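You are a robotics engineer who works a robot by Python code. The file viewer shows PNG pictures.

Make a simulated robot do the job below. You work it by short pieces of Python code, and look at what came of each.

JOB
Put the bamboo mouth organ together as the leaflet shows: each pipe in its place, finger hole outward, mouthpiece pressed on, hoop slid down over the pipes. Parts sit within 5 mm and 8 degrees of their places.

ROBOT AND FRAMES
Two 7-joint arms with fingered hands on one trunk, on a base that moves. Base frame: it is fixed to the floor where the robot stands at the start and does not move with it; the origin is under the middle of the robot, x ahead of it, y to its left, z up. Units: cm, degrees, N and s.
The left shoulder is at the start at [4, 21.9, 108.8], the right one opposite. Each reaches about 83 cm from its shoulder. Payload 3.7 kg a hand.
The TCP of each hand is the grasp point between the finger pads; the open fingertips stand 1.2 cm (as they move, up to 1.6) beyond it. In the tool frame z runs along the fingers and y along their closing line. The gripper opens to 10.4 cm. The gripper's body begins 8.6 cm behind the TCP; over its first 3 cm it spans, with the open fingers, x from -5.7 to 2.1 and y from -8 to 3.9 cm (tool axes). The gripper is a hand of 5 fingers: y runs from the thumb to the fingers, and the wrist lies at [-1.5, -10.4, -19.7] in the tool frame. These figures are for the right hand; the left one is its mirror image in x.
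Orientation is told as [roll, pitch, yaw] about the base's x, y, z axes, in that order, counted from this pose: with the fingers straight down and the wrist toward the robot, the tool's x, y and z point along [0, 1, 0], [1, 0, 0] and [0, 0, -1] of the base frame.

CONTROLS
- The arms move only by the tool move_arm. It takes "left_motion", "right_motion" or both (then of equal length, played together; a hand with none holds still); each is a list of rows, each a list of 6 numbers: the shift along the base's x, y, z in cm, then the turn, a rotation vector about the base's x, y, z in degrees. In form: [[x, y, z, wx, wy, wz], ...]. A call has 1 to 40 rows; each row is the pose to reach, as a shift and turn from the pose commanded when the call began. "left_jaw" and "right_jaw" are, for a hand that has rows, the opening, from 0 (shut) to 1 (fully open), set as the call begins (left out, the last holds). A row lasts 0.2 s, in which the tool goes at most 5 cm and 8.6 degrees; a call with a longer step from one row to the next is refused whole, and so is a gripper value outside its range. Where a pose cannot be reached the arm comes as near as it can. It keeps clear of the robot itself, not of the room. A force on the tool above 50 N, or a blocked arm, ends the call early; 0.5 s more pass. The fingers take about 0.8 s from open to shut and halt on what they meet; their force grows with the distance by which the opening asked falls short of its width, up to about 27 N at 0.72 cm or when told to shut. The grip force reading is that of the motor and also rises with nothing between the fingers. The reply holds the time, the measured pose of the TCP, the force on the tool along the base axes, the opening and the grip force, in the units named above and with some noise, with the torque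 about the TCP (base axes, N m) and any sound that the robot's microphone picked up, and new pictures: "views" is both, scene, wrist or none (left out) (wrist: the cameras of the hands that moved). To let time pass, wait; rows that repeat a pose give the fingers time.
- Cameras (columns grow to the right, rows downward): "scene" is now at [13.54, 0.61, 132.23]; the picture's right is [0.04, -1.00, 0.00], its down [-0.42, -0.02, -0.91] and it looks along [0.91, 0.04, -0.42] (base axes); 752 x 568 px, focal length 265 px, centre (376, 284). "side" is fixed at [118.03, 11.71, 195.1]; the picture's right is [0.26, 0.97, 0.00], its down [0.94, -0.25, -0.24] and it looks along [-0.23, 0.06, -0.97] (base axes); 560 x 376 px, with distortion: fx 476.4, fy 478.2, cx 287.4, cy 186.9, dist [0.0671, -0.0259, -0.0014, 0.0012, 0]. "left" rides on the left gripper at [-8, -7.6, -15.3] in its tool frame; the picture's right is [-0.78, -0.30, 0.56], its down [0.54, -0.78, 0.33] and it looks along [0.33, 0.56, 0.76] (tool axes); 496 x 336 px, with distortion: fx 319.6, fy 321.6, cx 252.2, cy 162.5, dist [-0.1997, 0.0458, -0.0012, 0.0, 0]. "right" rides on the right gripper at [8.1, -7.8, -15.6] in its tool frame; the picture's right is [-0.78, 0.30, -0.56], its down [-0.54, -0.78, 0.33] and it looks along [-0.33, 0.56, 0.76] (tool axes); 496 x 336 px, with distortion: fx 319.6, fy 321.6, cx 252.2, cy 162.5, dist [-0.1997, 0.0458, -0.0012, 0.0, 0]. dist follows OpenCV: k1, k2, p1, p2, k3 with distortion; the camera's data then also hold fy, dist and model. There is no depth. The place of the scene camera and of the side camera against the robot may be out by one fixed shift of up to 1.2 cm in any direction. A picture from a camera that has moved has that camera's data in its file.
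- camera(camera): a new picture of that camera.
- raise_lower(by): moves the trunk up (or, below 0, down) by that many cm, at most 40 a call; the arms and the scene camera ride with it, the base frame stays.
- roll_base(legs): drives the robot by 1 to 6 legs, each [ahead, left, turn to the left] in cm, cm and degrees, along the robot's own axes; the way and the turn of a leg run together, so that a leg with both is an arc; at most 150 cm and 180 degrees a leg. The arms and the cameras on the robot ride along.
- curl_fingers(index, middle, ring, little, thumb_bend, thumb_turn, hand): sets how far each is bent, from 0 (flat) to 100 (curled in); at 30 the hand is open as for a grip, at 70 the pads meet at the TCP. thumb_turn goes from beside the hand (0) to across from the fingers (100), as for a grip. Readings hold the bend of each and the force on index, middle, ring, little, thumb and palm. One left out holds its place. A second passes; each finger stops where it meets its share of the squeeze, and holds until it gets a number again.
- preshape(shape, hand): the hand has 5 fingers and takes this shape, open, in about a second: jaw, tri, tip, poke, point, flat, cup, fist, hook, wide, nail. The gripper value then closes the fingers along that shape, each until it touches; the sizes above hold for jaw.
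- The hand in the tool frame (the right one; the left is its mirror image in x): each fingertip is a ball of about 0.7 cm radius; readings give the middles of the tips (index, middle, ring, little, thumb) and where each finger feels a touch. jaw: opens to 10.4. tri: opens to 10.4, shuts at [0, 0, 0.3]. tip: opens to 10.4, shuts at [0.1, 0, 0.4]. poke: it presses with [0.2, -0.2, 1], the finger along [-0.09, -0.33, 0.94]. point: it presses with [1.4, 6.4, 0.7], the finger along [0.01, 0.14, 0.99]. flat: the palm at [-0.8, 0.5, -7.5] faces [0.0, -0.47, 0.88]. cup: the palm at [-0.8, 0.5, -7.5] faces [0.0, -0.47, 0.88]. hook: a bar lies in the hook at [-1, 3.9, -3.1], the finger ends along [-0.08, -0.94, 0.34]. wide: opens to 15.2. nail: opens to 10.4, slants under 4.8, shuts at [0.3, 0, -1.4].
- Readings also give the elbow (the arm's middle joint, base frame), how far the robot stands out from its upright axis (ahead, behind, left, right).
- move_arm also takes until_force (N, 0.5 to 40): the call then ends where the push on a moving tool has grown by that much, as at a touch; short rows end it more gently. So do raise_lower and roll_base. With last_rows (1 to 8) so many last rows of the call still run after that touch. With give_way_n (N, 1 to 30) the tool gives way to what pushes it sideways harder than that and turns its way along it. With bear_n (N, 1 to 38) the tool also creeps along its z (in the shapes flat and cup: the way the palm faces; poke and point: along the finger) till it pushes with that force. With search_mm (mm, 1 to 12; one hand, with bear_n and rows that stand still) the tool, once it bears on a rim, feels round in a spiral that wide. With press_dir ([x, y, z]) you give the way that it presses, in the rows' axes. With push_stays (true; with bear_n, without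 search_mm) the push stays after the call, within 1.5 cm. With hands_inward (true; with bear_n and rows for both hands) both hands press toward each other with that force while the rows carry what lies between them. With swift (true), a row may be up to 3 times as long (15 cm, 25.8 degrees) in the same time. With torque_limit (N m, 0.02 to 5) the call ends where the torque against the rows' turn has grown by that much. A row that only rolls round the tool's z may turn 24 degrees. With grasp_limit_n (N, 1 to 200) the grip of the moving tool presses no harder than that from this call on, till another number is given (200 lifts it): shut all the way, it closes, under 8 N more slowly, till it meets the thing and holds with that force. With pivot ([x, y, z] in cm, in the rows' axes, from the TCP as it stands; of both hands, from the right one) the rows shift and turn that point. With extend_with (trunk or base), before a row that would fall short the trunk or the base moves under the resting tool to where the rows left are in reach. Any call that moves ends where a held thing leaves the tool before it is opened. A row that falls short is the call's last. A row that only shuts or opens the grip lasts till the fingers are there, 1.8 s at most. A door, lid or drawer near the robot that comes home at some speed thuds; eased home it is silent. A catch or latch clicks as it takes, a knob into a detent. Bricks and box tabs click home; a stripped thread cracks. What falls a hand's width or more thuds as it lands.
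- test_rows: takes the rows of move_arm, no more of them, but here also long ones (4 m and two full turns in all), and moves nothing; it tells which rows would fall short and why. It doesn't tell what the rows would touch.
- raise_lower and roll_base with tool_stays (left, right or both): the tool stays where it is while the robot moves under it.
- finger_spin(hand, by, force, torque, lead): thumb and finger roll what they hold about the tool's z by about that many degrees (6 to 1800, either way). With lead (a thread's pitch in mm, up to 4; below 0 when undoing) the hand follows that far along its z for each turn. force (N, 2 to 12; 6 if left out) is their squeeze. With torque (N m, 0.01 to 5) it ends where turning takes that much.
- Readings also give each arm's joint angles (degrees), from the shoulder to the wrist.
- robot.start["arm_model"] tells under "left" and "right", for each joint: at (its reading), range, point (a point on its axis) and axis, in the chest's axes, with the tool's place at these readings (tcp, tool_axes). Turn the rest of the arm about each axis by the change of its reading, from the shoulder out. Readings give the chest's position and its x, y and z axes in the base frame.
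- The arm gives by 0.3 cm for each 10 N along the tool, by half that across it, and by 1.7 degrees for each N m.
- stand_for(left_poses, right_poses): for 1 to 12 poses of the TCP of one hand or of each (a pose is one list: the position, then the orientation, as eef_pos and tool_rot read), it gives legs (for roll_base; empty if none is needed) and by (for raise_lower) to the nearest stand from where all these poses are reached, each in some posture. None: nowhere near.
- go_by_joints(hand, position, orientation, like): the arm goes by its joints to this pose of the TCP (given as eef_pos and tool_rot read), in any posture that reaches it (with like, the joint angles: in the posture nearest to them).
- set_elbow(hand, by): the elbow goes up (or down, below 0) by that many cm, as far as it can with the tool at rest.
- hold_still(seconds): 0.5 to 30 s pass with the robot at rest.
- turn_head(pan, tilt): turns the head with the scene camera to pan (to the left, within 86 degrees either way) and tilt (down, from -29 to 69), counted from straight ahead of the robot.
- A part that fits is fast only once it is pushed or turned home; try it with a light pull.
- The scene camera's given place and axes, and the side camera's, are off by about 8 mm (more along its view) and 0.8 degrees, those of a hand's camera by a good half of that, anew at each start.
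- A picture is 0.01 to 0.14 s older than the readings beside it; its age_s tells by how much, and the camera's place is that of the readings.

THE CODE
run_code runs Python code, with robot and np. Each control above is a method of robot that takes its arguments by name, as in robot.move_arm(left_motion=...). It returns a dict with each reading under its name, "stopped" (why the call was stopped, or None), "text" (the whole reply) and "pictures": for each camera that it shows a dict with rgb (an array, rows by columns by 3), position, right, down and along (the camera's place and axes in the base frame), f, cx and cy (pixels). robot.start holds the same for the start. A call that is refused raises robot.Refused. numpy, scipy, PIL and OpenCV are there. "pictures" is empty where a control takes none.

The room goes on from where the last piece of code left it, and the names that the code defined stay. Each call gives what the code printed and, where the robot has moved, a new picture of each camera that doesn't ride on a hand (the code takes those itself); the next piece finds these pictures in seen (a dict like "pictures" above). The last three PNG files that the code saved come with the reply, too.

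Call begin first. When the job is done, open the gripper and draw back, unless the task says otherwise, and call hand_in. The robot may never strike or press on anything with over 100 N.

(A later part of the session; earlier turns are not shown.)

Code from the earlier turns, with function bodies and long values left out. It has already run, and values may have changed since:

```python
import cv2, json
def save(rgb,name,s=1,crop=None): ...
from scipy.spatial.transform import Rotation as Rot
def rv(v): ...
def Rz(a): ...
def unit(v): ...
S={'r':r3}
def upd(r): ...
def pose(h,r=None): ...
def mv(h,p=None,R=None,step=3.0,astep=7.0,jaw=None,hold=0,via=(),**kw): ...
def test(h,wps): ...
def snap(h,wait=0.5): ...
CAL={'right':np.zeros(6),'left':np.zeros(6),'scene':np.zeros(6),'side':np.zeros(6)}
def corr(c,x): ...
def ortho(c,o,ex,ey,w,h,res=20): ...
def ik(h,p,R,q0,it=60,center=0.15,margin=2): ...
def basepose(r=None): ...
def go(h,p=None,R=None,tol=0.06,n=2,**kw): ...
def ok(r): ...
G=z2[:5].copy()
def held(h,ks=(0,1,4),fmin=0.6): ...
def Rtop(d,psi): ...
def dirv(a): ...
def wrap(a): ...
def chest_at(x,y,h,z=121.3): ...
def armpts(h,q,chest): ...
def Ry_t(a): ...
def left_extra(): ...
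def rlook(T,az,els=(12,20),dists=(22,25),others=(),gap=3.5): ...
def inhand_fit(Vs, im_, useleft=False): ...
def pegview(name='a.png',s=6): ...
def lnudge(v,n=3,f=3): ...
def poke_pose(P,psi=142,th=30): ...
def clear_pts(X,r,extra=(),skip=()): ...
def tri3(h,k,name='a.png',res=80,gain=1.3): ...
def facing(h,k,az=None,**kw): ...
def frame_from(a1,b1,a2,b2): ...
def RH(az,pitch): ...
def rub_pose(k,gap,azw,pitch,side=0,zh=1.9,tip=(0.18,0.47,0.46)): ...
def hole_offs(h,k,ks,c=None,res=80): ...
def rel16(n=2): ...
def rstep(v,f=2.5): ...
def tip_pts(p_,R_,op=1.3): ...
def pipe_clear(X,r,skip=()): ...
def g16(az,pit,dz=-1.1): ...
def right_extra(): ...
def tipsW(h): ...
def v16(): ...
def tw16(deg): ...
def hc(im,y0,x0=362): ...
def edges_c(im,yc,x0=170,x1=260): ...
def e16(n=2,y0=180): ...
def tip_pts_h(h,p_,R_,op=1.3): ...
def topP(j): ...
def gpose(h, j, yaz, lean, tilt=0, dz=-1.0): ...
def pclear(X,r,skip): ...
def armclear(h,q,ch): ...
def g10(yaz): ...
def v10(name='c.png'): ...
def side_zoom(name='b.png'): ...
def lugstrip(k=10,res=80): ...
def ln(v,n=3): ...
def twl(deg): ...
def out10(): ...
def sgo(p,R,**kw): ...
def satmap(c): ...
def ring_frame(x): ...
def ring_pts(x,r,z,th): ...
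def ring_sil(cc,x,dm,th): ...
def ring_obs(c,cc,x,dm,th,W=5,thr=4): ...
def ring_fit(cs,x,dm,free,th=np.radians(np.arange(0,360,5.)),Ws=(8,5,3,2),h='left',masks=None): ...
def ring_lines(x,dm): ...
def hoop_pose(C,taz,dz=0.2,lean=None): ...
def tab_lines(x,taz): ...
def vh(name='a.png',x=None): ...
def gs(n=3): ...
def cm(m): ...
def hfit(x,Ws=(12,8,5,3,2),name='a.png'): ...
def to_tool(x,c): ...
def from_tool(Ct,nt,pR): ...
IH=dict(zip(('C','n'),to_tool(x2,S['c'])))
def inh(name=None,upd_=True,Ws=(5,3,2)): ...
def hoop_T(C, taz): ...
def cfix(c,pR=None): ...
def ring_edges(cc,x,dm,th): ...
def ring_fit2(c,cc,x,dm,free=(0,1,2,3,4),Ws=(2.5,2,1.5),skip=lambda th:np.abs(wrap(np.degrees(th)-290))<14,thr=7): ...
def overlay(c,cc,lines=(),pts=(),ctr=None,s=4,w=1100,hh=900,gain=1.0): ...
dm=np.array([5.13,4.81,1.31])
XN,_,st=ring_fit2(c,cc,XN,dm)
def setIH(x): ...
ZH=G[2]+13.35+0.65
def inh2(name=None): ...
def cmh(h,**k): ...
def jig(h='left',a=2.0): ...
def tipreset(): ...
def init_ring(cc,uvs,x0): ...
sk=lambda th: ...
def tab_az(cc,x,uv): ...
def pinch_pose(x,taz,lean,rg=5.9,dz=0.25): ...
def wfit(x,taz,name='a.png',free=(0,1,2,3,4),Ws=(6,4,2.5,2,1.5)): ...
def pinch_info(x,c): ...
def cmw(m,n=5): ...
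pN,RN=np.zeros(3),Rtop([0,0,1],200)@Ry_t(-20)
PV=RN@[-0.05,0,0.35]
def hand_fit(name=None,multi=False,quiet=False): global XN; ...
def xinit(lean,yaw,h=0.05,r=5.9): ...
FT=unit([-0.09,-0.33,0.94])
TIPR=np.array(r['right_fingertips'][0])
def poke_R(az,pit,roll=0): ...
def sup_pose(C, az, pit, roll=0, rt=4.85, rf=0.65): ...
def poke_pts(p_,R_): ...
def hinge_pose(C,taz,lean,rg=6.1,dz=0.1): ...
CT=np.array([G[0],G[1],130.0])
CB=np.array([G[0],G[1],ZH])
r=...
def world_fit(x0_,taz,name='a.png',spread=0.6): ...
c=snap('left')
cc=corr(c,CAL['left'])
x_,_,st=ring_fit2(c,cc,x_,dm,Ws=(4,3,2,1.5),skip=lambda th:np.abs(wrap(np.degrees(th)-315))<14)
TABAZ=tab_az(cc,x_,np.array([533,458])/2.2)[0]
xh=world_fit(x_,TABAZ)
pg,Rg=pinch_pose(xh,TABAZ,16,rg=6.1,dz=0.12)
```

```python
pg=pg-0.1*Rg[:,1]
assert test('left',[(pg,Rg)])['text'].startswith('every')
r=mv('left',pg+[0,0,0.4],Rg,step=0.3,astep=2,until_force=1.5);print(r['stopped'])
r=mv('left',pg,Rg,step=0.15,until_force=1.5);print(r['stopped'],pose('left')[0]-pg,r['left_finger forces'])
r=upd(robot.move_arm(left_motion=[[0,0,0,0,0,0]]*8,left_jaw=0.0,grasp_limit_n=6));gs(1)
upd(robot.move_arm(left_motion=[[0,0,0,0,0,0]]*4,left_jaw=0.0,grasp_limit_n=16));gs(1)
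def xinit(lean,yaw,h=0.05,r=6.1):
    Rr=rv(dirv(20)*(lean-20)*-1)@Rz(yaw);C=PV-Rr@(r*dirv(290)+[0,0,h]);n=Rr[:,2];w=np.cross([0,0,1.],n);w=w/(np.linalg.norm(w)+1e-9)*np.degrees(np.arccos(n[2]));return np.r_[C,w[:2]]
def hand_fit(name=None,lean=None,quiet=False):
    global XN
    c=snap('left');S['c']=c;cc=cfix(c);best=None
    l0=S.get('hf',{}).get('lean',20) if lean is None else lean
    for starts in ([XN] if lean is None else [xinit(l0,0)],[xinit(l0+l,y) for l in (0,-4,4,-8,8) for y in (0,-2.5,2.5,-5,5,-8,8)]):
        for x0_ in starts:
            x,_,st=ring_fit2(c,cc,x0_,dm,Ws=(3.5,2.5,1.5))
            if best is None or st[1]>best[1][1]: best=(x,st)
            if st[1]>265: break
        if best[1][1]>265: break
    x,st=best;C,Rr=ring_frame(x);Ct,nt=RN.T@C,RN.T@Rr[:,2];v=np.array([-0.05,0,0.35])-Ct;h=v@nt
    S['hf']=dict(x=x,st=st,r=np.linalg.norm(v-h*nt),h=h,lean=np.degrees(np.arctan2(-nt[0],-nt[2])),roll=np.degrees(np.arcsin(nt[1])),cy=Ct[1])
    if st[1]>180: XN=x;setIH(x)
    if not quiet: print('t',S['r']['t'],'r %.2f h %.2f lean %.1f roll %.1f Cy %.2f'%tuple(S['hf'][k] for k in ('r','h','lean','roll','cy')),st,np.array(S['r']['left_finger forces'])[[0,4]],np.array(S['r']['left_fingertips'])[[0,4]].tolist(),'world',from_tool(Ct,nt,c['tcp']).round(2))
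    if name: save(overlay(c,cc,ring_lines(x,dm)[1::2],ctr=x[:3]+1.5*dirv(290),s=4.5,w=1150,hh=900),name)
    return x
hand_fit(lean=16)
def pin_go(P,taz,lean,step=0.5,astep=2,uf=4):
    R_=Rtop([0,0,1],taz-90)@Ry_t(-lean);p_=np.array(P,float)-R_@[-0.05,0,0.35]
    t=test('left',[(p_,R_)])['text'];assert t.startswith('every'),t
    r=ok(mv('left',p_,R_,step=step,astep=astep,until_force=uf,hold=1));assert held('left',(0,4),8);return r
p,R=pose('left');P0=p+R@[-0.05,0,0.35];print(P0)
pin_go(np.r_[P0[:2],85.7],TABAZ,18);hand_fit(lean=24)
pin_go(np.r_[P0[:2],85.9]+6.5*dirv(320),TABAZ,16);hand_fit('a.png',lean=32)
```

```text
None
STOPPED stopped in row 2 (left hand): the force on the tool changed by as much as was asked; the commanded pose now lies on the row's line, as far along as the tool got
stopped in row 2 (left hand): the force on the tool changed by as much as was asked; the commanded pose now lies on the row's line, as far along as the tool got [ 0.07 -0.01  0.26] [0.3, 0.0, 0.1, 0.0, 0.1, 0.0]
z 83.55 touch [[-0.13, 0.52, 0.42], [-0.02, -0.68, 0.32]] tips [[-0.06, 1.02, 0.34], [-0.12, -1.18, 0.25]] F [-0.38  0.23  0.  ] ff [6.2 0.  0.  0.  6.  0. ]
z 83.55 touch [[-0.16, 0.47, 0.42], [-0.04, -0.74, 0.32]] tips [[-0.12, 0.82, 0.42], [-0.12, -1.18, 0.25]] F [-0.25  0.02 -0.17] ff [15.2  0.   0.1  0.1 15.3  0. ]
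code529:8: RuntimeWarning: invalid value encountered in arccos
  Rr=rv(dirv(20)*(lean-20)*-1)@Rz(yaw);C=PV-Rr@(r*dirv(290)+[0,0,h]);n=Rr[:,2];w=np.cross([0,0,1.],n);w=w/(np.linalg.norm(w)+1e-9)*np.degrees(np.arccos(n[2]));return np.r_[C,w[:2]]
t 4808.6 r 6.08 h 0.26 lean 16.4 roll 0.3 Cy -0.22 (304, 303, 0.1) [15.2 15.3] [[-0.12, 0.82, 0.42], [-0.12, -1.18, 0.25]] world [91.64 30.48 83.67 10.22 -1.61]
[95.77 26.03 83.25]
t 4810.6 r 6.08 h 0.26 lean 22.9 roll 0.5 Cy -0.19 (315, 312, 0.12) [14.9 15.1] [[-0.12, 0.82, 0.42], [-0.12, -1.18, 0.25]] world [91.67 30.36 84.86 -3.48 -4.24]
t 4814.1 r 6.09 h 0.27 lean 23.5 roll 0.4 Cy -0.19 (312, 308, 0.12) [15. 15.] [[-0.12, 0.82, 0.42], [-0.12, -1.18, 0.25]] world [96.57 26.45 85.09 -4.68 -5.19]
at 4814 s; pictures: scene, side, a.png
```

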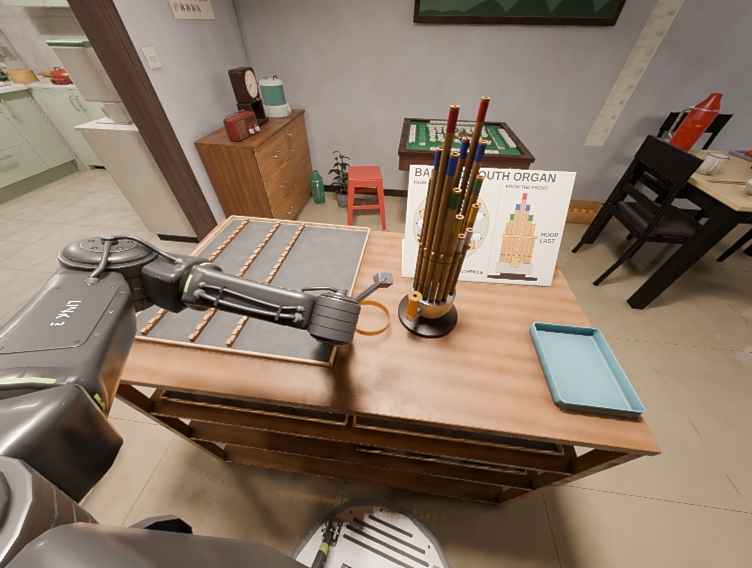

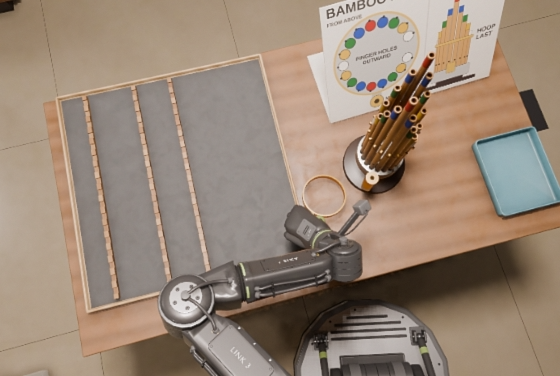

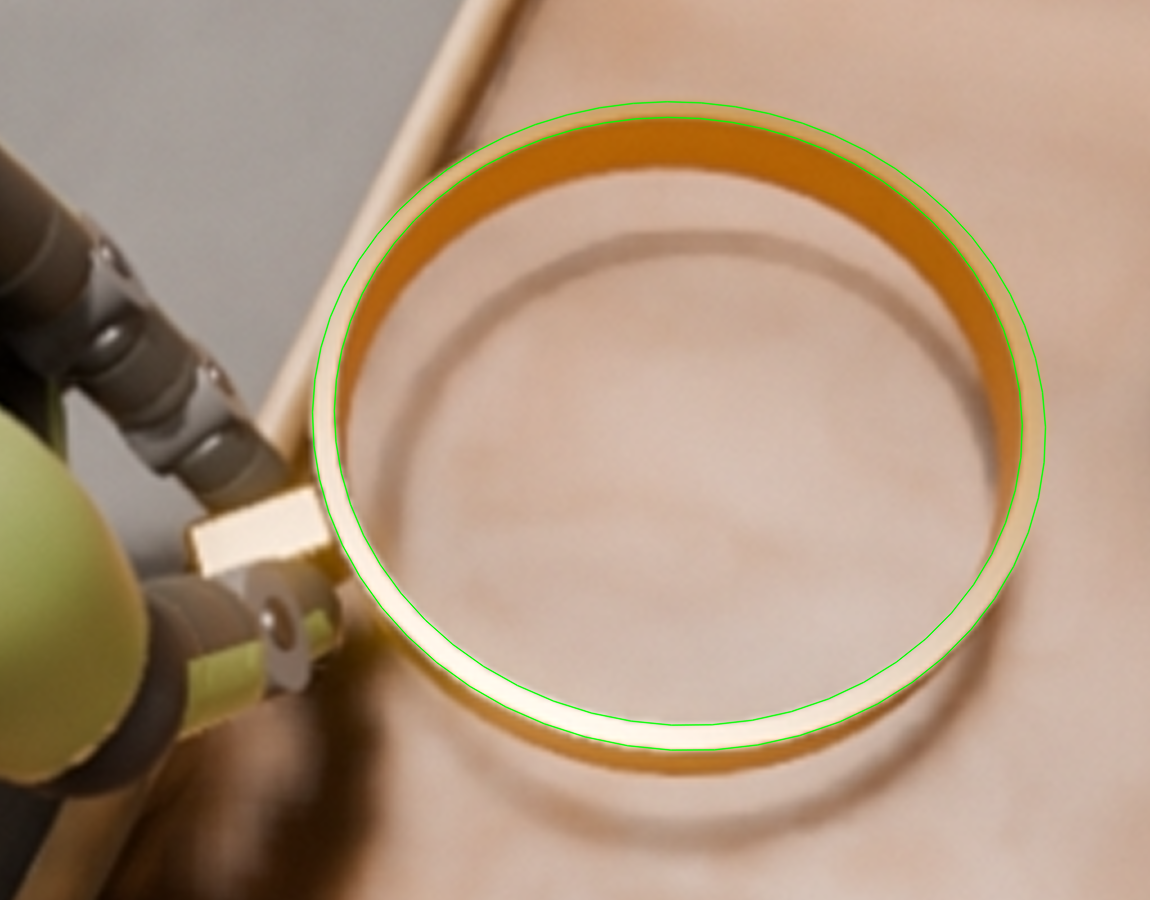

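```python
gs(4)
for i in range(3):
    upd(robot.hold_still(seconds=10));hand_fit()
p,R=pose('left');P0=p+R@[-0.05,0,0.35]
pin_go(P0+[0,0,1.5],TABAZ,23);hand_fit()
jig('left',1.0);hand_fit()
jig('left',1.0);hand_fit('a.png');gs(2)
```

```text
z 86.42 touch [[-0.15, 0.52, 0.37], [0.0, -0.74, 0.29]] tips [[-0.12, 0.82, 0.42], [-0.12, -1.18, 0.25]] F [ 0.15  0.02 -0.73] ff [15.   0.   0.1  0.  15.   0. ]
t 4826.6 r 6.09 h 0.27 lean 23.5 roll 0.4 Cy -0.20 (311, 307, 0.11) [15. 15.] [[-0.12, 0.82, 0.42], [-0.12, -1.18, 0.25]] world [96.57 26.45 85.09 -4.71 -5.19]
t 4837.1 r 6.09 h 0.27 lean 23.5 roll 0.4 Cy -0.20 (311, 305, 0.12) [15. 15.] [[-0.12, 0.82, 0.42], [-0.12, -1.18, 0.25]] world [96.57 26.45 85.09 -4.71 -5.21]
t 4847.6 r 6.09 h 0.27 lean 23.5 roll 0.4 Cy -0.20 (310, 307, 0.11) [15.1 14.9] [[-0.12, 0.82, 0.42], [-0.12, -1.18, 0.25]] world [96.57 26.45 85.09 -4.73 -5.2 ]
t 4849.3 r 6.09 h 0.28 lean 23.7 roll 0.4 Cy -0.20 (292, 287, 0.11) [15. 15.] [[-0.12, 0.82, 0.42], [-0.12, -1.18, 0.25]] world [96.62 26.34 87.03 -0.22 -0.94]
jig [67.0, 100.0, 100.0, 100.0, 67.0, 100.0] [[-0.12, 0.82, 0.42], [0.82, -0.18, -5.85], [-0.12, -1.18, 0.25]]
t 4852.4 r 6.09 h 0.29 lean 24.0 roll 0.4 Cy -0.21 (292, 291, 0.11) [15.  14.9] [[-0.12, 0.82, 0.42], [-0.12, -1.18, 0.25]] world [96.66 26.33 86.97 -0.44 -1.15]
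jig [67.0, 100.0, 100.0, 100.0, 67.0, 100.0] [[-0.12, 0.82, 0.42], [0.82, -0.18, -5.85], [-0.12, -1.18, 0.25]]
t 4855.5 r 6.09 h 0.27 lean 24.4 roll 0.4 Cy -0.22 (294, 292, 0.11) [15.1 15.1] [[-0.12, 0.82, 0.42], [-0.12, -1.18, 0.25]] world [96.62 26.45 87.14 -0.71 -1.47]
z 87.89 touch [[-0.11, 0.52, 0.4], [0.0, -0.68, 0.3]] tips [[-0.12, 0.82, 0.42], [-0.12, -1.18, 0.25]] F [ 0.24 -0.1  -0.86] ff [15.  0.  0.  0. 15.  0.]
at 4857 s; pictures: scene, side, a.png
```

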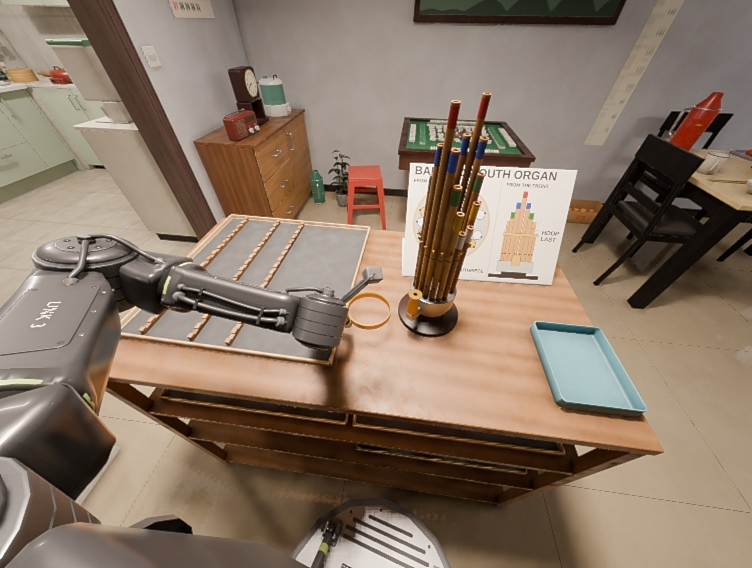

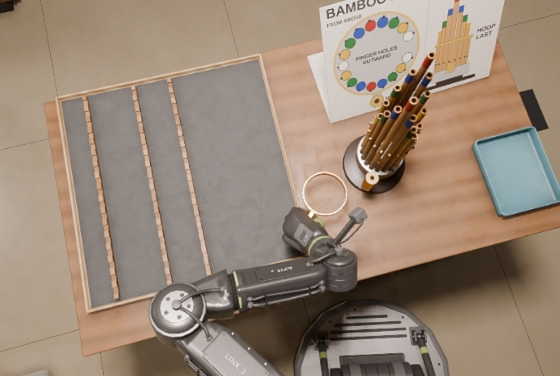

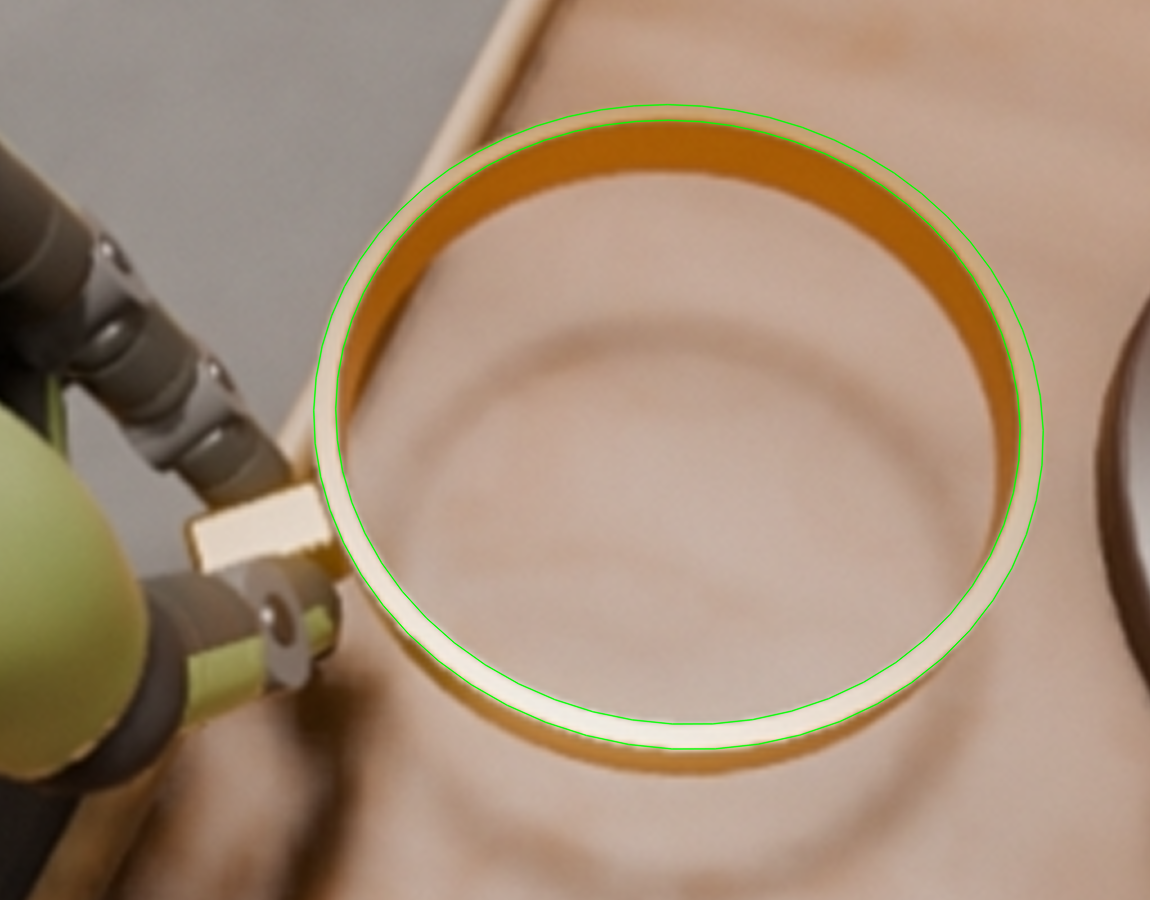

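```python
upd(robot.move_arm(left_motion=[[0,0,0,0,0,0]]*5,left_jaw=0.0,grasp_limit_n=21));hand_fit()
def hgo(C,taz,step=1.2,astep=3,**kw):
    p_,R_=hoop_T(C,taz);t=test('left',[(p_,R_)])['text'];assert t.startswith('every'),t
    r=ok(mv('left',p_,R_,step=step,astep=astep,hold=1,**kw));assert held('left',(0,4),8);return r
hgo([96,10,87.5],295);hand_fit()
for C,tz in (([78,10,87.5],270),([98,8,88.5],300),([80,9,87],280),([96,8,88],292)):
    hgo(C,tz,step=1.6);hand_fit()
jig('left',1.2);hand_fit();jig('left',1.2);hand_fit('a.png')
```

```text
t 4858.1 r 6.11 h 0.27 lean 24.5 roll 1.1 Cy -0.15 (297, 293, 0.12) [20.1 20.1] [[-0.12, 0.82, 0.42], [-0.09, -1.18, 0.26]] world [96.56 26.41 87.15 -0.31 -2.02]
t 4862.7 r 6.08 h 0.26 lean 25.6 roll 0.4 Cy -0.39 (315, 315, 0.12) [20.4 20.4] [[-0.12, 0.82, 0.42], [0.11, -1.18, 0.3]] world [96.26 10.16 87.33 -1.25  0.14]
t 4867.1 r 6.09 h 0.27 lean 27.6 roll 0.7 Cy -0.32 (317, 317, 0.11) [20.3 20.3] [[-0.12, 0.82, 0.42], [0.11, -1.18, 0.3]] world [77.95  9.75 87.22 -2.02 -0.11]
t 4871.8 r 6.14 h 0.26 lean 29.6 roll 1.9 Cy -0.06 (316, 316, 0.12) [20.  19.9] [[-0.12, 0.82, 0.42], [-0.12, -1.24, 0.3]] world [97.8   8.01 88.25 -0.7  -2.3 ]
t 4876.2 r 6.09 h 0.29 lean 31.8 roll 1.1 Cy -0.25 (316, 316, 0.1) [20.  20.3] [[-0.12, 0.82, 0.42], [-0.12, -1.24, 0.3]] world [80.12  8.92 86.69 -2.5   0.72]
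t 4879.6 r 6.08 h 0.32 lean 33.4 roll 1.0 Cy -0.29 (309, 309, 0.11) [20.1 20.2] [[-0.12, 0.82, 0.42], [-0.04, -1.2, 0.28]] world [96.16  8.01 87.86 -1.39 -0.92]
jig [68.0, 100.0, 100.0, 100.0, 67.0, 100.0] [[-0.12, 0.82, 0.42], [0.82, -0.18, -5.85], [-0.04, -1.2, 0.28]]
t 4883.4 r 6.07 h 0.35 lean 39.1 roll 0.7 Cy -0.32 (313, 313, 0.11) [20.2 20.2] [[-0.12, 0.82, 0.42], [-0.04, -1.2, 0.28]] world [96.13  7.99 87.24 -6.73 -2.5 ]
jig [68.0, 100.0, 100.0, 100.0, 67.0, 100.0] [[-0.12, 0.82, 0.42], [0.82, -0.18, -5.85], [-0.08, -1.14, 0.28]]
t 4886.7 r 6.09 h 0.34 lean 39.5 roll 1.1 Cy -0.27 (313, 312, 0.1) [20.3 20.2] [[-0.12, 0.82, 0.42], [-0.08, -1.14, 0.28]] world [96.21  8.03 87.24 -6.86 -2.97]
at 4887 s; pictures: scene, side, a.png
```

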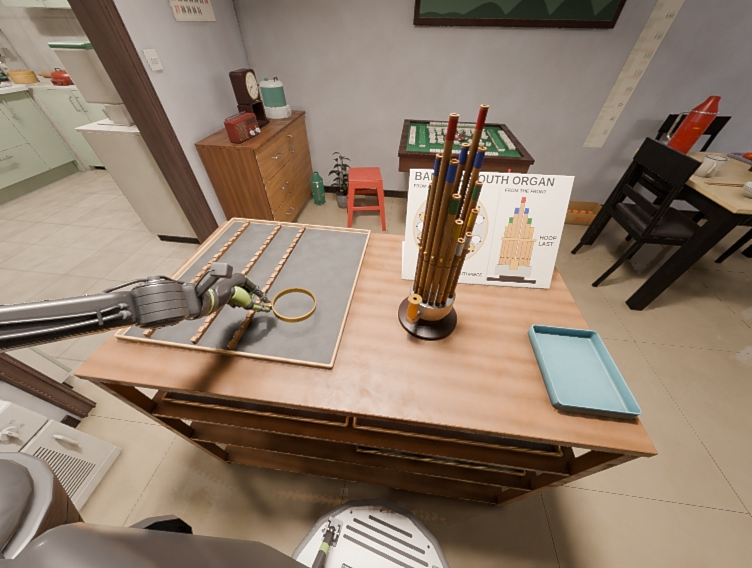

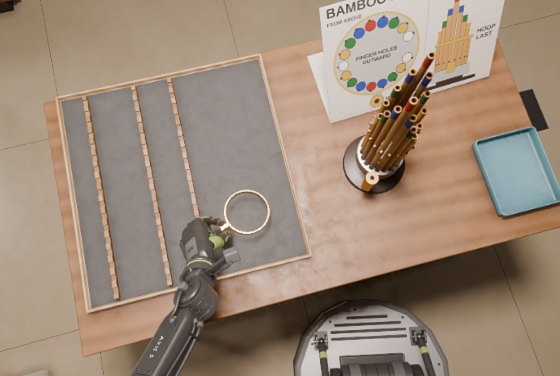

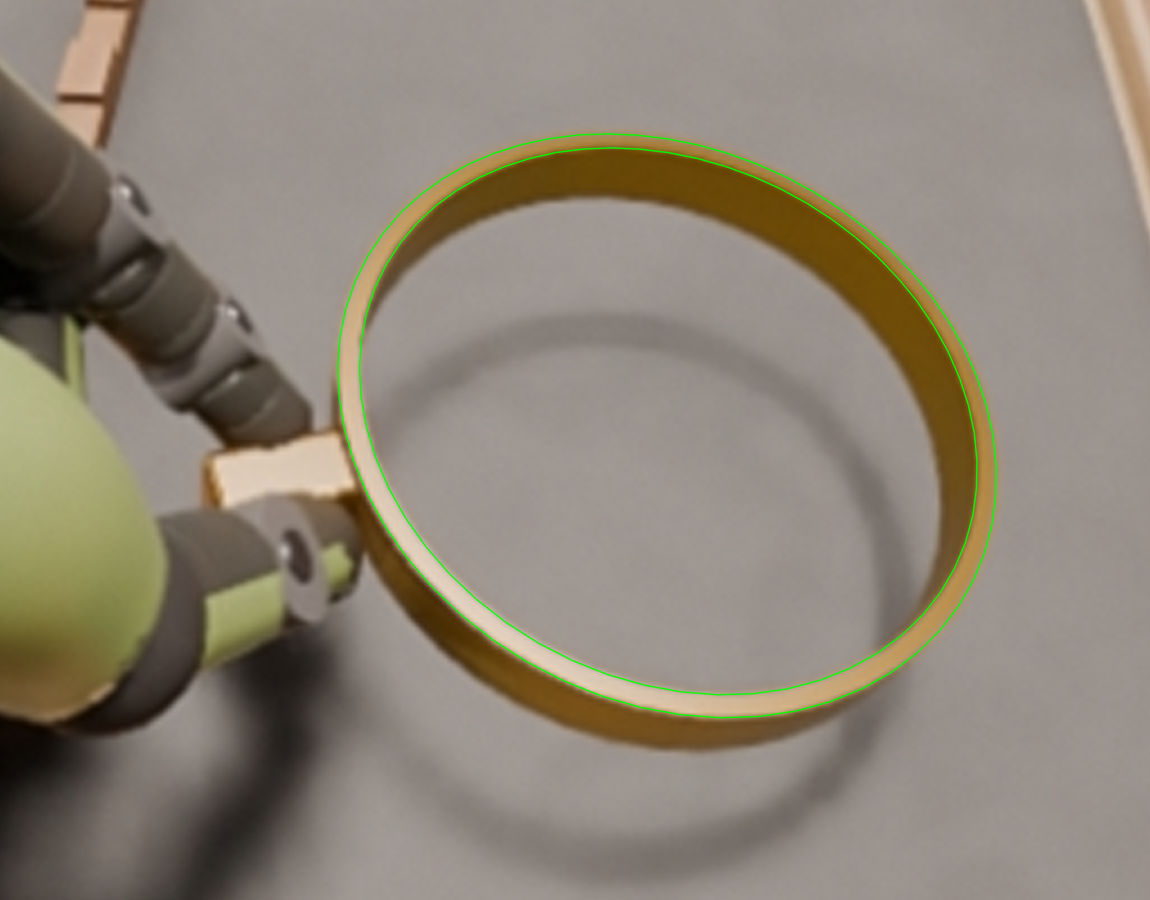

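```python
hgo([97,10,88],285,step=0.8,astep=2);hand_fit()
hgo([100,24.8,87.5],270,step=0.8,astep=2);hand_fit()
c=S['c'];cc=corr(c,CAL['left']);im=ortho(cc,[92,15,84.3],[0,1,0],[1,0,0],17,18,50)
for y in range(16,32,2): cv2.putText(im,str(y),(int((y-15)*50)-10,20),cv2.FONT_HERSHEY_SIMPLEX,0.6,(255,255,255),2);im[25:45,int((y-15)*50)]=255
save(im,'a.png');print(S['r']['left_joint angles'],S['r']['left_elbow'])
```

```text
t 4888.6 r 6.08 h 0.33 lean 39.8 roll 1.2 Cy -0.27 (295, 295, 0.1) [20.1 20.2] [[-0.12, 0.82, 0.42], [-0.08, -1.14, 0.28]] world [96.93  9.94 87.93 -0.39 -0.71]
t 4893.6 r 6.09 h 0.35 lean 40.1 roll 1.1 Cy -0.27 (311, 308, 0.13) [20.2 20.2] [[-0.12, 0.82, 0.42], [-0.08, -1.14, 0.28]] world [99.83 24.71 87.54 -0.31  0.5 ]
[66.9, 80.3, -97.2, 120.8, 22.8, -21.6, 110.2] [127.87, -16.13, 114.4]
at 4894 s; pictures: scene, side, a.png
```

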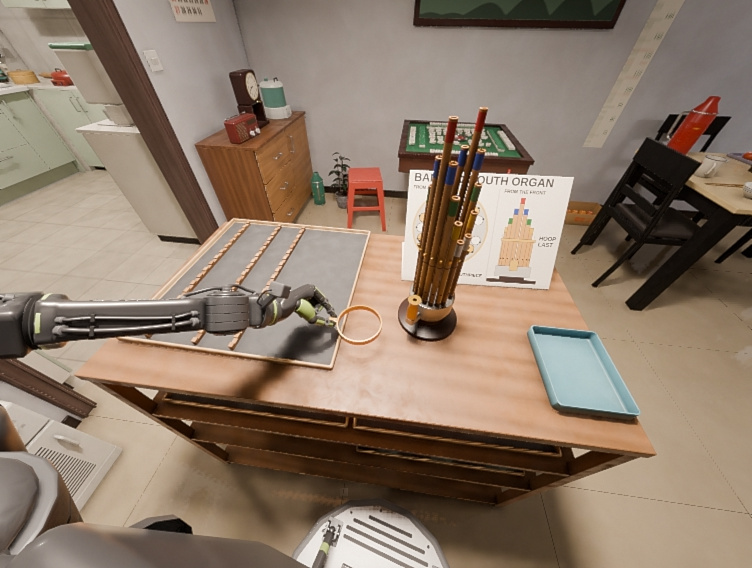

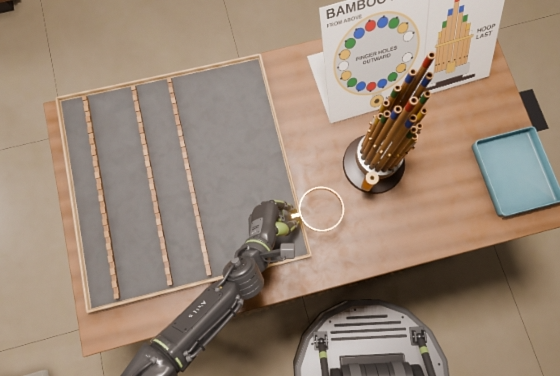

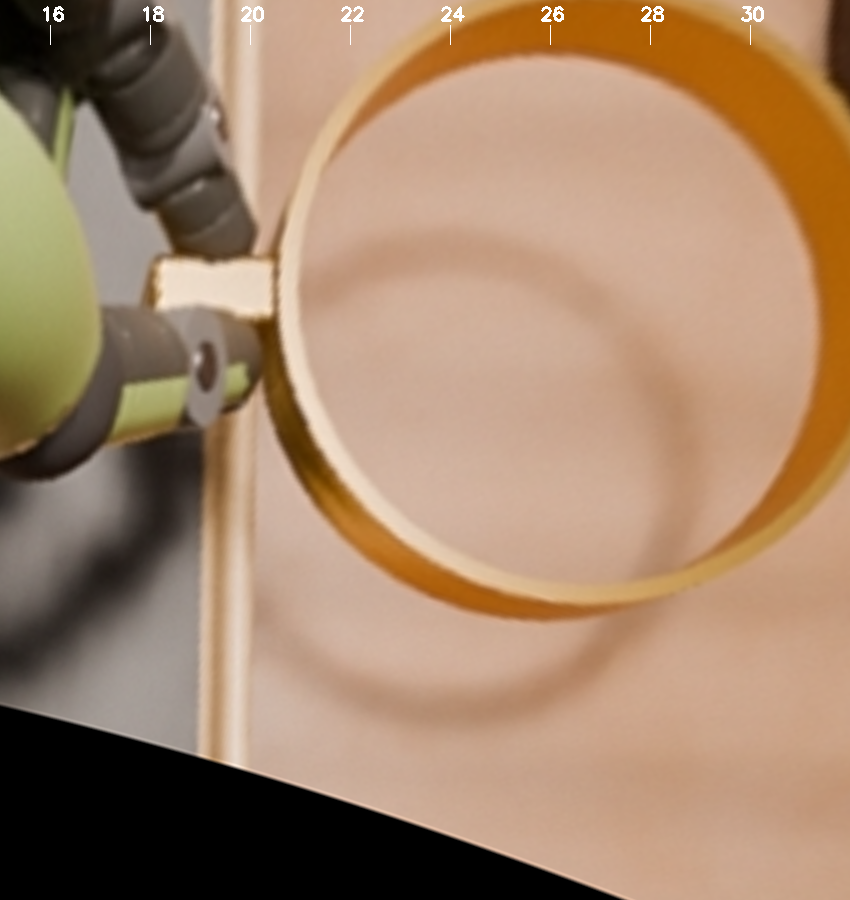

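```python
Cq=np.array([100,23.3,84.05]);p_,R_=hoop_T(Cq,270);Rt=rv([-14,0,0]);p_=Cq+Rt@(p_-Cq);R_=Rt@R_
assert test('left',[(p_+[0,0,1.2],R_),(p_,R_)])['text'].startswith('every')
ok(mv('left',p_+[0,0,1.2],R_,step=0.5,astep=2,hold=1));hand_fit()
for dz in (0.6,0.3,0.1,-0.1,-0.3,-0.5):
    mv('left',p_+[0,0,dz],R_,step=0.2,until_force=2.5);F=np.mean([upd(robot.hold_still(seconds=0.5))['left_mean force'][2] for i in range(2)]);print(dz,round(F,2))
    if F>0.1: break
hand_fit()
upd(robot.move_arm(left_motion=[[0,0,0,0,0,0]]*4,left_jaw=0.0,grasp_limit_n=4));hand_fit()
upd(robot.move_arm(left_motion=[[0,0,0,0,0,0]]*6,left_jaw=0.2))
xh=world_fit(from_tool(IH['C'],IH['n'],pose('left')),270)
```

```text
t 4895.9 r 6.09 h 0.33 lean 40.3 roll 1.1 Cy -0.27 (280, 265, 0.14) [20.2 20.3] [[-0.12, 0.82, 0.42], [-0.08, -1.14, 0.28]] world [100.21  23.29  85.24 -13.88  -0.35]
0.6 -0.8
0.3 -0.72
0.1 -0.62
-0.1 -0.57
-0.3 -0.16
-0.5 0.11
t 4907.0 r 6.10 h 0.32 lean 35.4 roll 0.9 Cy -0.29 (280, 270, 0.13) [20.  20.2] [[-0.12, 0.82, 0.42], [-0.08, -1.14, 0.28]] world [99.99 23.52 84.05 -9.47  0.4 ]
t 4908.8 r 6.09 h 0.36 lean 34.7 roll 1.0 Cy -0.29 (285, 278, 0.12) [4.6 4.8] [[-0.12, 0.82, 0.42], [-0.02, -1.2, 0.24]] world [99.98 23.52 84.1  -8.69  0.37]
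world [ 99.91  23.43  83.98 -12.83   0.22] (281, 271, 0.12)
at 4911 s; pictures: scene, side, a.png
```

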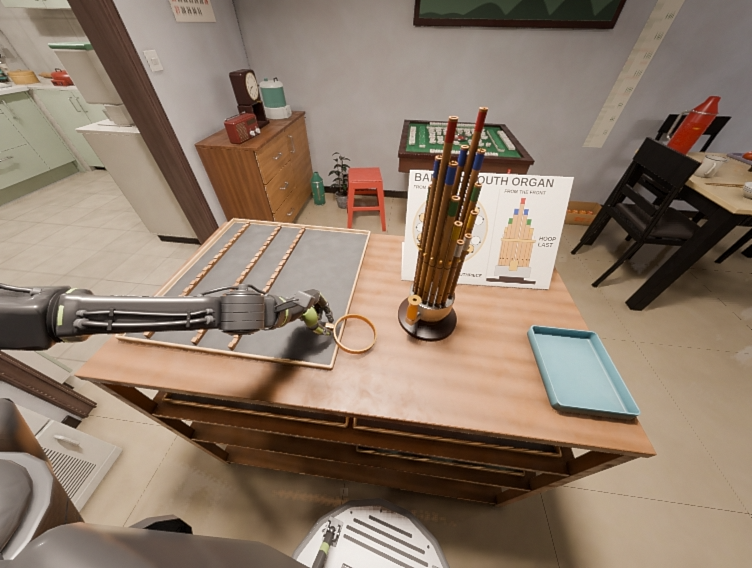

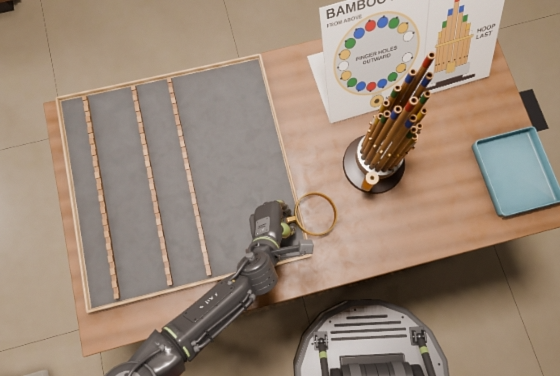

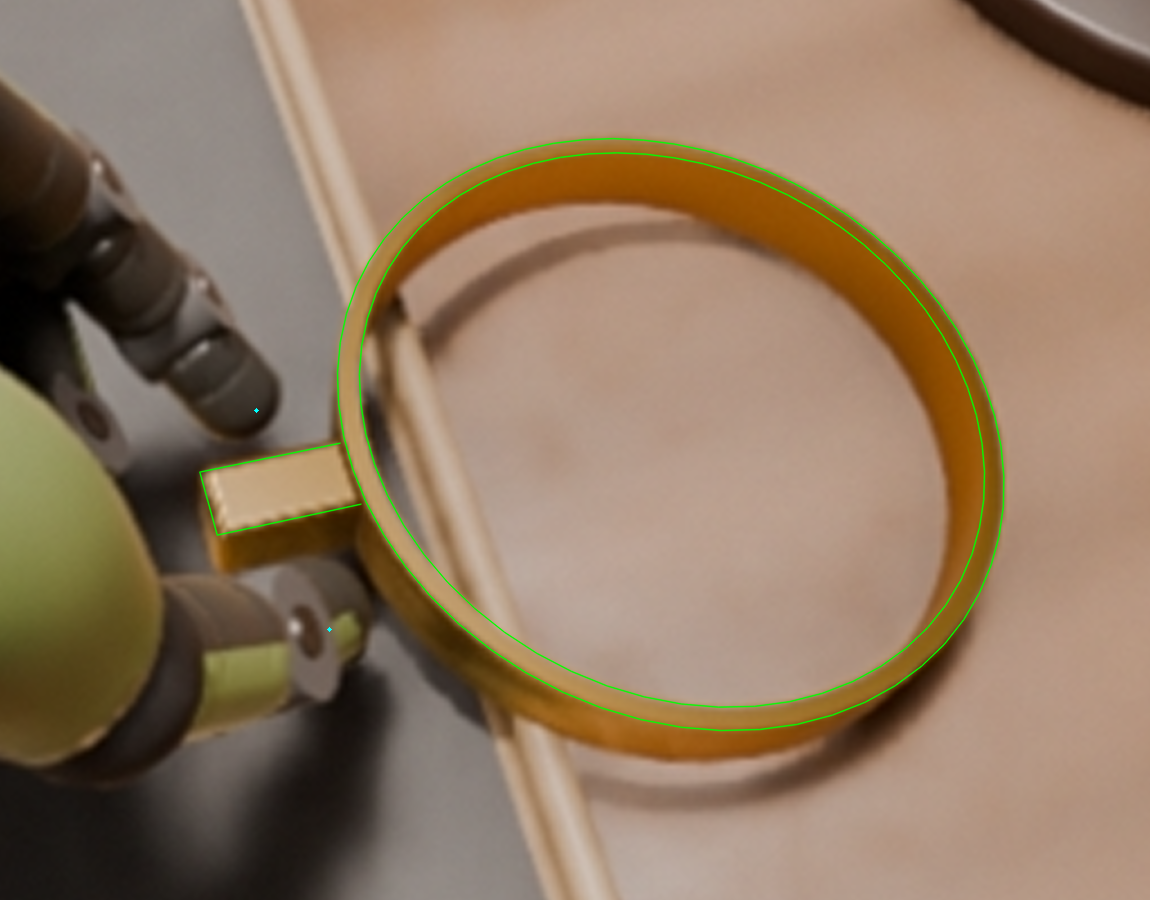

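```python
pg,Rg=pinch_pose(xh,270.3,20,rg=6.05,dz=0.0);pg=pg-0.05*Rg[:,1]
assert test('left',[(pg,Rg)])['text'].startswith('every')
r=go('left',pg,Rg,step=0.2,astep=2.5,until_force=1.5,tol=0.08);print(r['stopped'],pose('left')[0]-pg,r['left_finger forces'])
xh=world_fit(xh,270.3,name=None);pinch_info(xh,S['c'])
r=upd(robot.move_arm(left_motion=[[0,0,0,0,0,0]]*8,left_jaw=0.0,grasp_limit_n=6));gs(1)
upd(robot.move_arm(left_motion=[[0,0,0,0,0,0]]*5,left_jaw=0.0,grasp_limit_n=18));gs(1)
hand_fit('a.png',lean=20)
```

```text
None [ 0.04 -0.07  0.11] [0.0, 0.1, 0.1, 0.0, 0.1, 0.0]
world [ 99.86  23.43  83.95 -12.71   0.21] (304, 299, 0.13)
pivot r 6.13, above mid 0.11, lean 19.8 roll 0.5 Cy 0.09
z 85.74 touch [[-0.12, 0.68, 0.4], [0.02, -0.59, 0.28]] tips [[-0.15, 1.01, 0.35], [0.03, -1.26, 0.33]] F [ 0.18  0.29 -0.07] ff [6.2 0.  0.  0.  6.2 0. ]
z 85.75 touch [[-0.16, 0.58, 0.47], [0.07, -0.65, 0.34]] tips [[-0.13, 0.97, 0.35], [0.17, -1.1, 0.27]] F [ 0.33 -0.07 -0.34] ff [17.7  0.   0.   0.  17.9  0. ]
Traceback (most recent call last):
  File "code534", line 7, in <module>
    hand_fit('a.png',lean=20)
    ~~~~~~~~^^^^^^^^^^^^^^^^^
  File "code529", line 15, in hand_fit
    x,_,st=ring_fit2(c,cc,x0_,dm,Ws=(3.5,2.5,1.5))
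           ~~~~~~~~~^^^^^^^^^^^^^^^^^^^^^^^^^^^^^^
  File "code511", line 20, in ring_fit2
    so=least_squares(f,z[free],loss='cauchy',f_scale=0.4);z[free]=so.x
ValueError: Initial guess is outside of provided bounds
at 4920 s; pictures: scene, side
```

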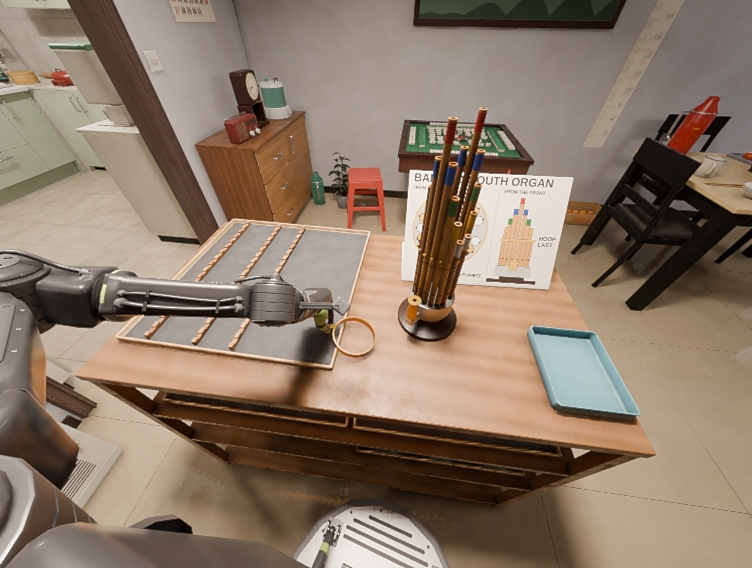

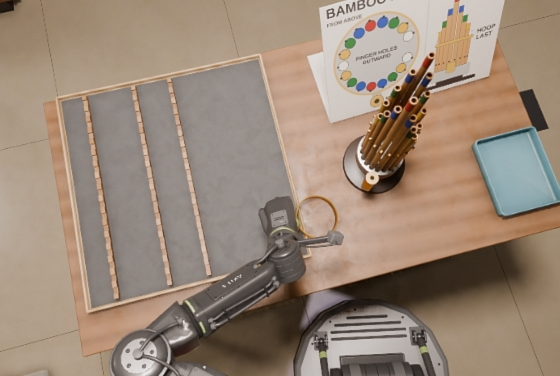

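```python
def xinit(lean,yaw,h=0.05,r=6.1):
    Rr=rv(dirv(20)*(lean-20)*-1)@Rz(yaw);C=PV-Rr@(r*dirv(290)+[0,0,h]);n=Rr[:,2];w=np.cross([0,0,1.],n);w=w/(np.linalg.norm(w)+1e-9)*np.degrees(np.arccos(np.clip(n[2],-1,1)));return np.r_[C,w[:2]]
hand_fit(lean=20)
p,R=pose('left');P0=p+R@[-0.05,0,0.35]
pin_go(P0+[0,0,2.2],270,26,step=0.3,astep=2);hand_fit(lean=26)
hgo([98,12,88],262,step=0.8,astep=2);hand_fit()
hgo([92,9,88],233,step=0.8,astep=2);hand_fit('a.png');print(S['r']['left_joint angles'])
```

```text
t 4920.2 r 6.26 h 0.06 lean 20.2 roll 0.4 Cy -0.86 (297, 292, 0.13) [17.5 17.6] [[-0.13, 0.97, 0.35], [0.0, -1.06, 0.34]] world [100.81  23.51  83.92 -13.14   0.21]
t 4923.3 r 6.21 h 0.10 lean 27.9 roll -1.0 Cy -0.76 (310, 309, 0.12) [17.8 17.7] [[-0.13, 0.97, 0.35], [0.09, -1.06, 0.27]] world [100.76  23.64  87.42  -1.93   0.83]
t 4927.6 r 6.22 h 0.05 lean 26.4 roll 1.8 Cy 0.09 (244, 206, 0.28) [18.  17.9] [[-0.13, 0.97, 0.35], [-0.32, -1.05, 0.35]] world [97.32 12.08 88.25  1.42 -2.56]
t 4932.4 r 6.26 h 0.08 lean 30.3 roll 0.7 Cy -0.34 (314, 314, 0.12) [18.2 18.2] [[-0.13, 0.97, 0.35], [0.01, -1.05, 0.27]] world [92.21  8.69 87.37 -2.51  2.97]
[72.9, 60.9, -87.5, 52.0, 138.5, -62.0, -45.2]
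at 4932 s; pictures: scene, side, a.png
```

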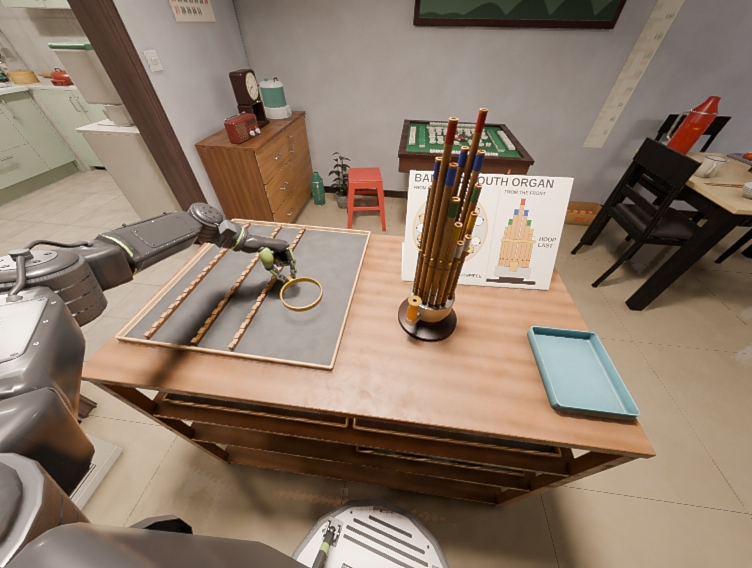

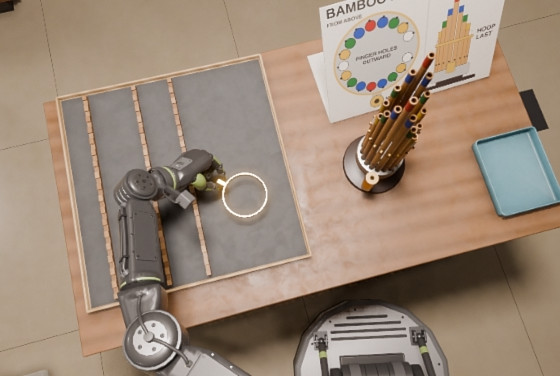

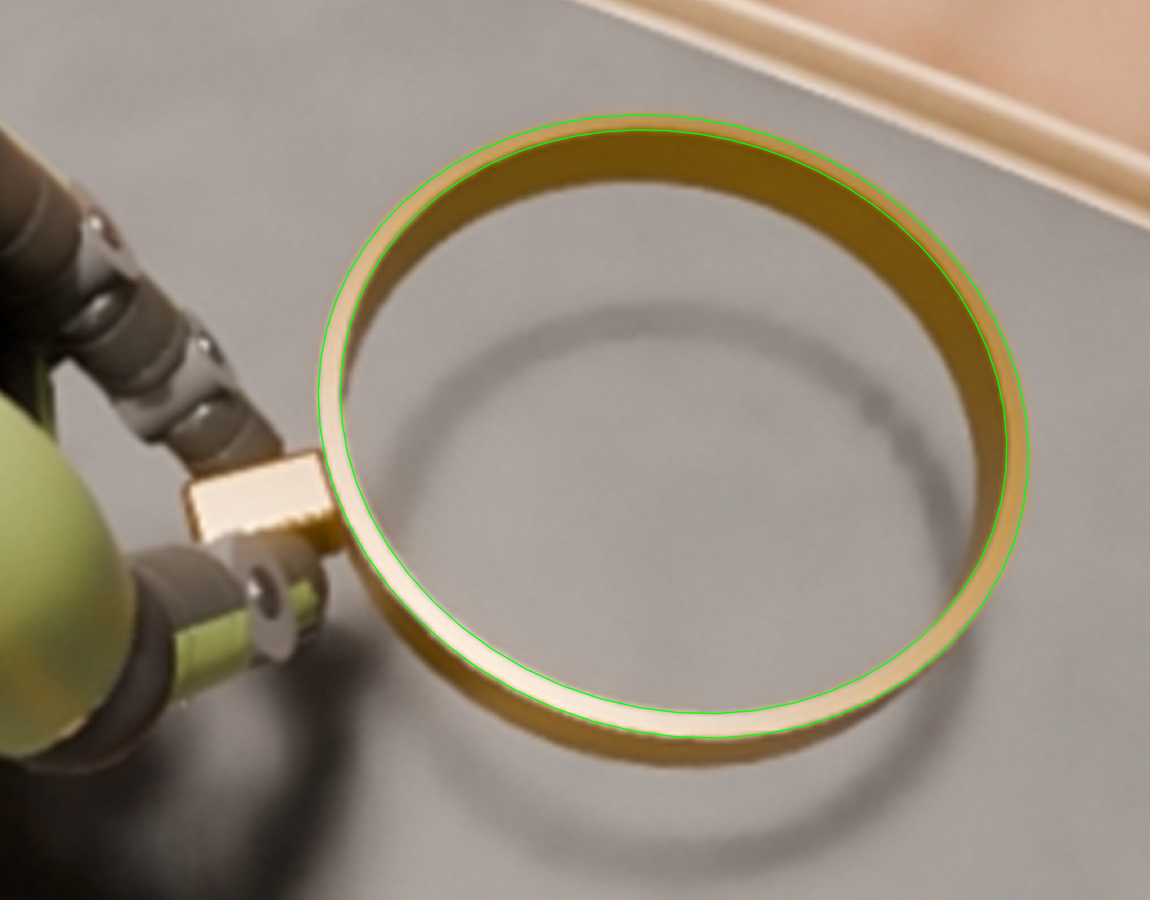

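```python
hgo([93.5,15,93],233,step=0.8,astep=2);hand_fit()
print(basepose())
b=basepose();d=Rz(-b[2])@np.array([150-b[0],5-b[1],0])
r=upd(robot.roll_base(legs=[[float(d[0]),float(d[1]),0],[0,0,float(wrap(162-b[2]))]],tool_stays='left'));print(r['stopped'],basepose(),r['left_joint angles'],r['left_elbow']);hand_fit('a.png')
print(pose('right')[0],S['r']['right_joint angles'])
```

```text
t 4935.9 r 6.28 h 0.07 lean 30.5 roll 1.0 Cy -0.27 (316, 313, 0.11) [18.1 18.2] [[-0.13, 0.97, 0.35], [-0.21, -1.07, 0.26]] world [93.25 15.03 93.04 -0.21 -0.03]
[149.05  33.61 168.3 ]
None [149.3    5.18 161.8 ] [88.9, 45.8, -104.5, 83.4, 108.3, -29.4, 20.4] [109.66, -27.61, 117.35]
t 4944.3 r 6.28 h 0.11 lean 32.5 roll 1.3 Cy 0.02 (315, 313, 0.13) [17.5 17.5] [[-0.12, 0.79, 0.37], [-0.19, -1.17, 0.31]] world [93.09 15.34 92.78 -2.2   0.92]
[133.19  52.56 115.03] [14.9, 70.8, 42.5, 125.2, 91.7, -113.6, 18.2]
at 4944 s; pictures: scene, side, a.png
```

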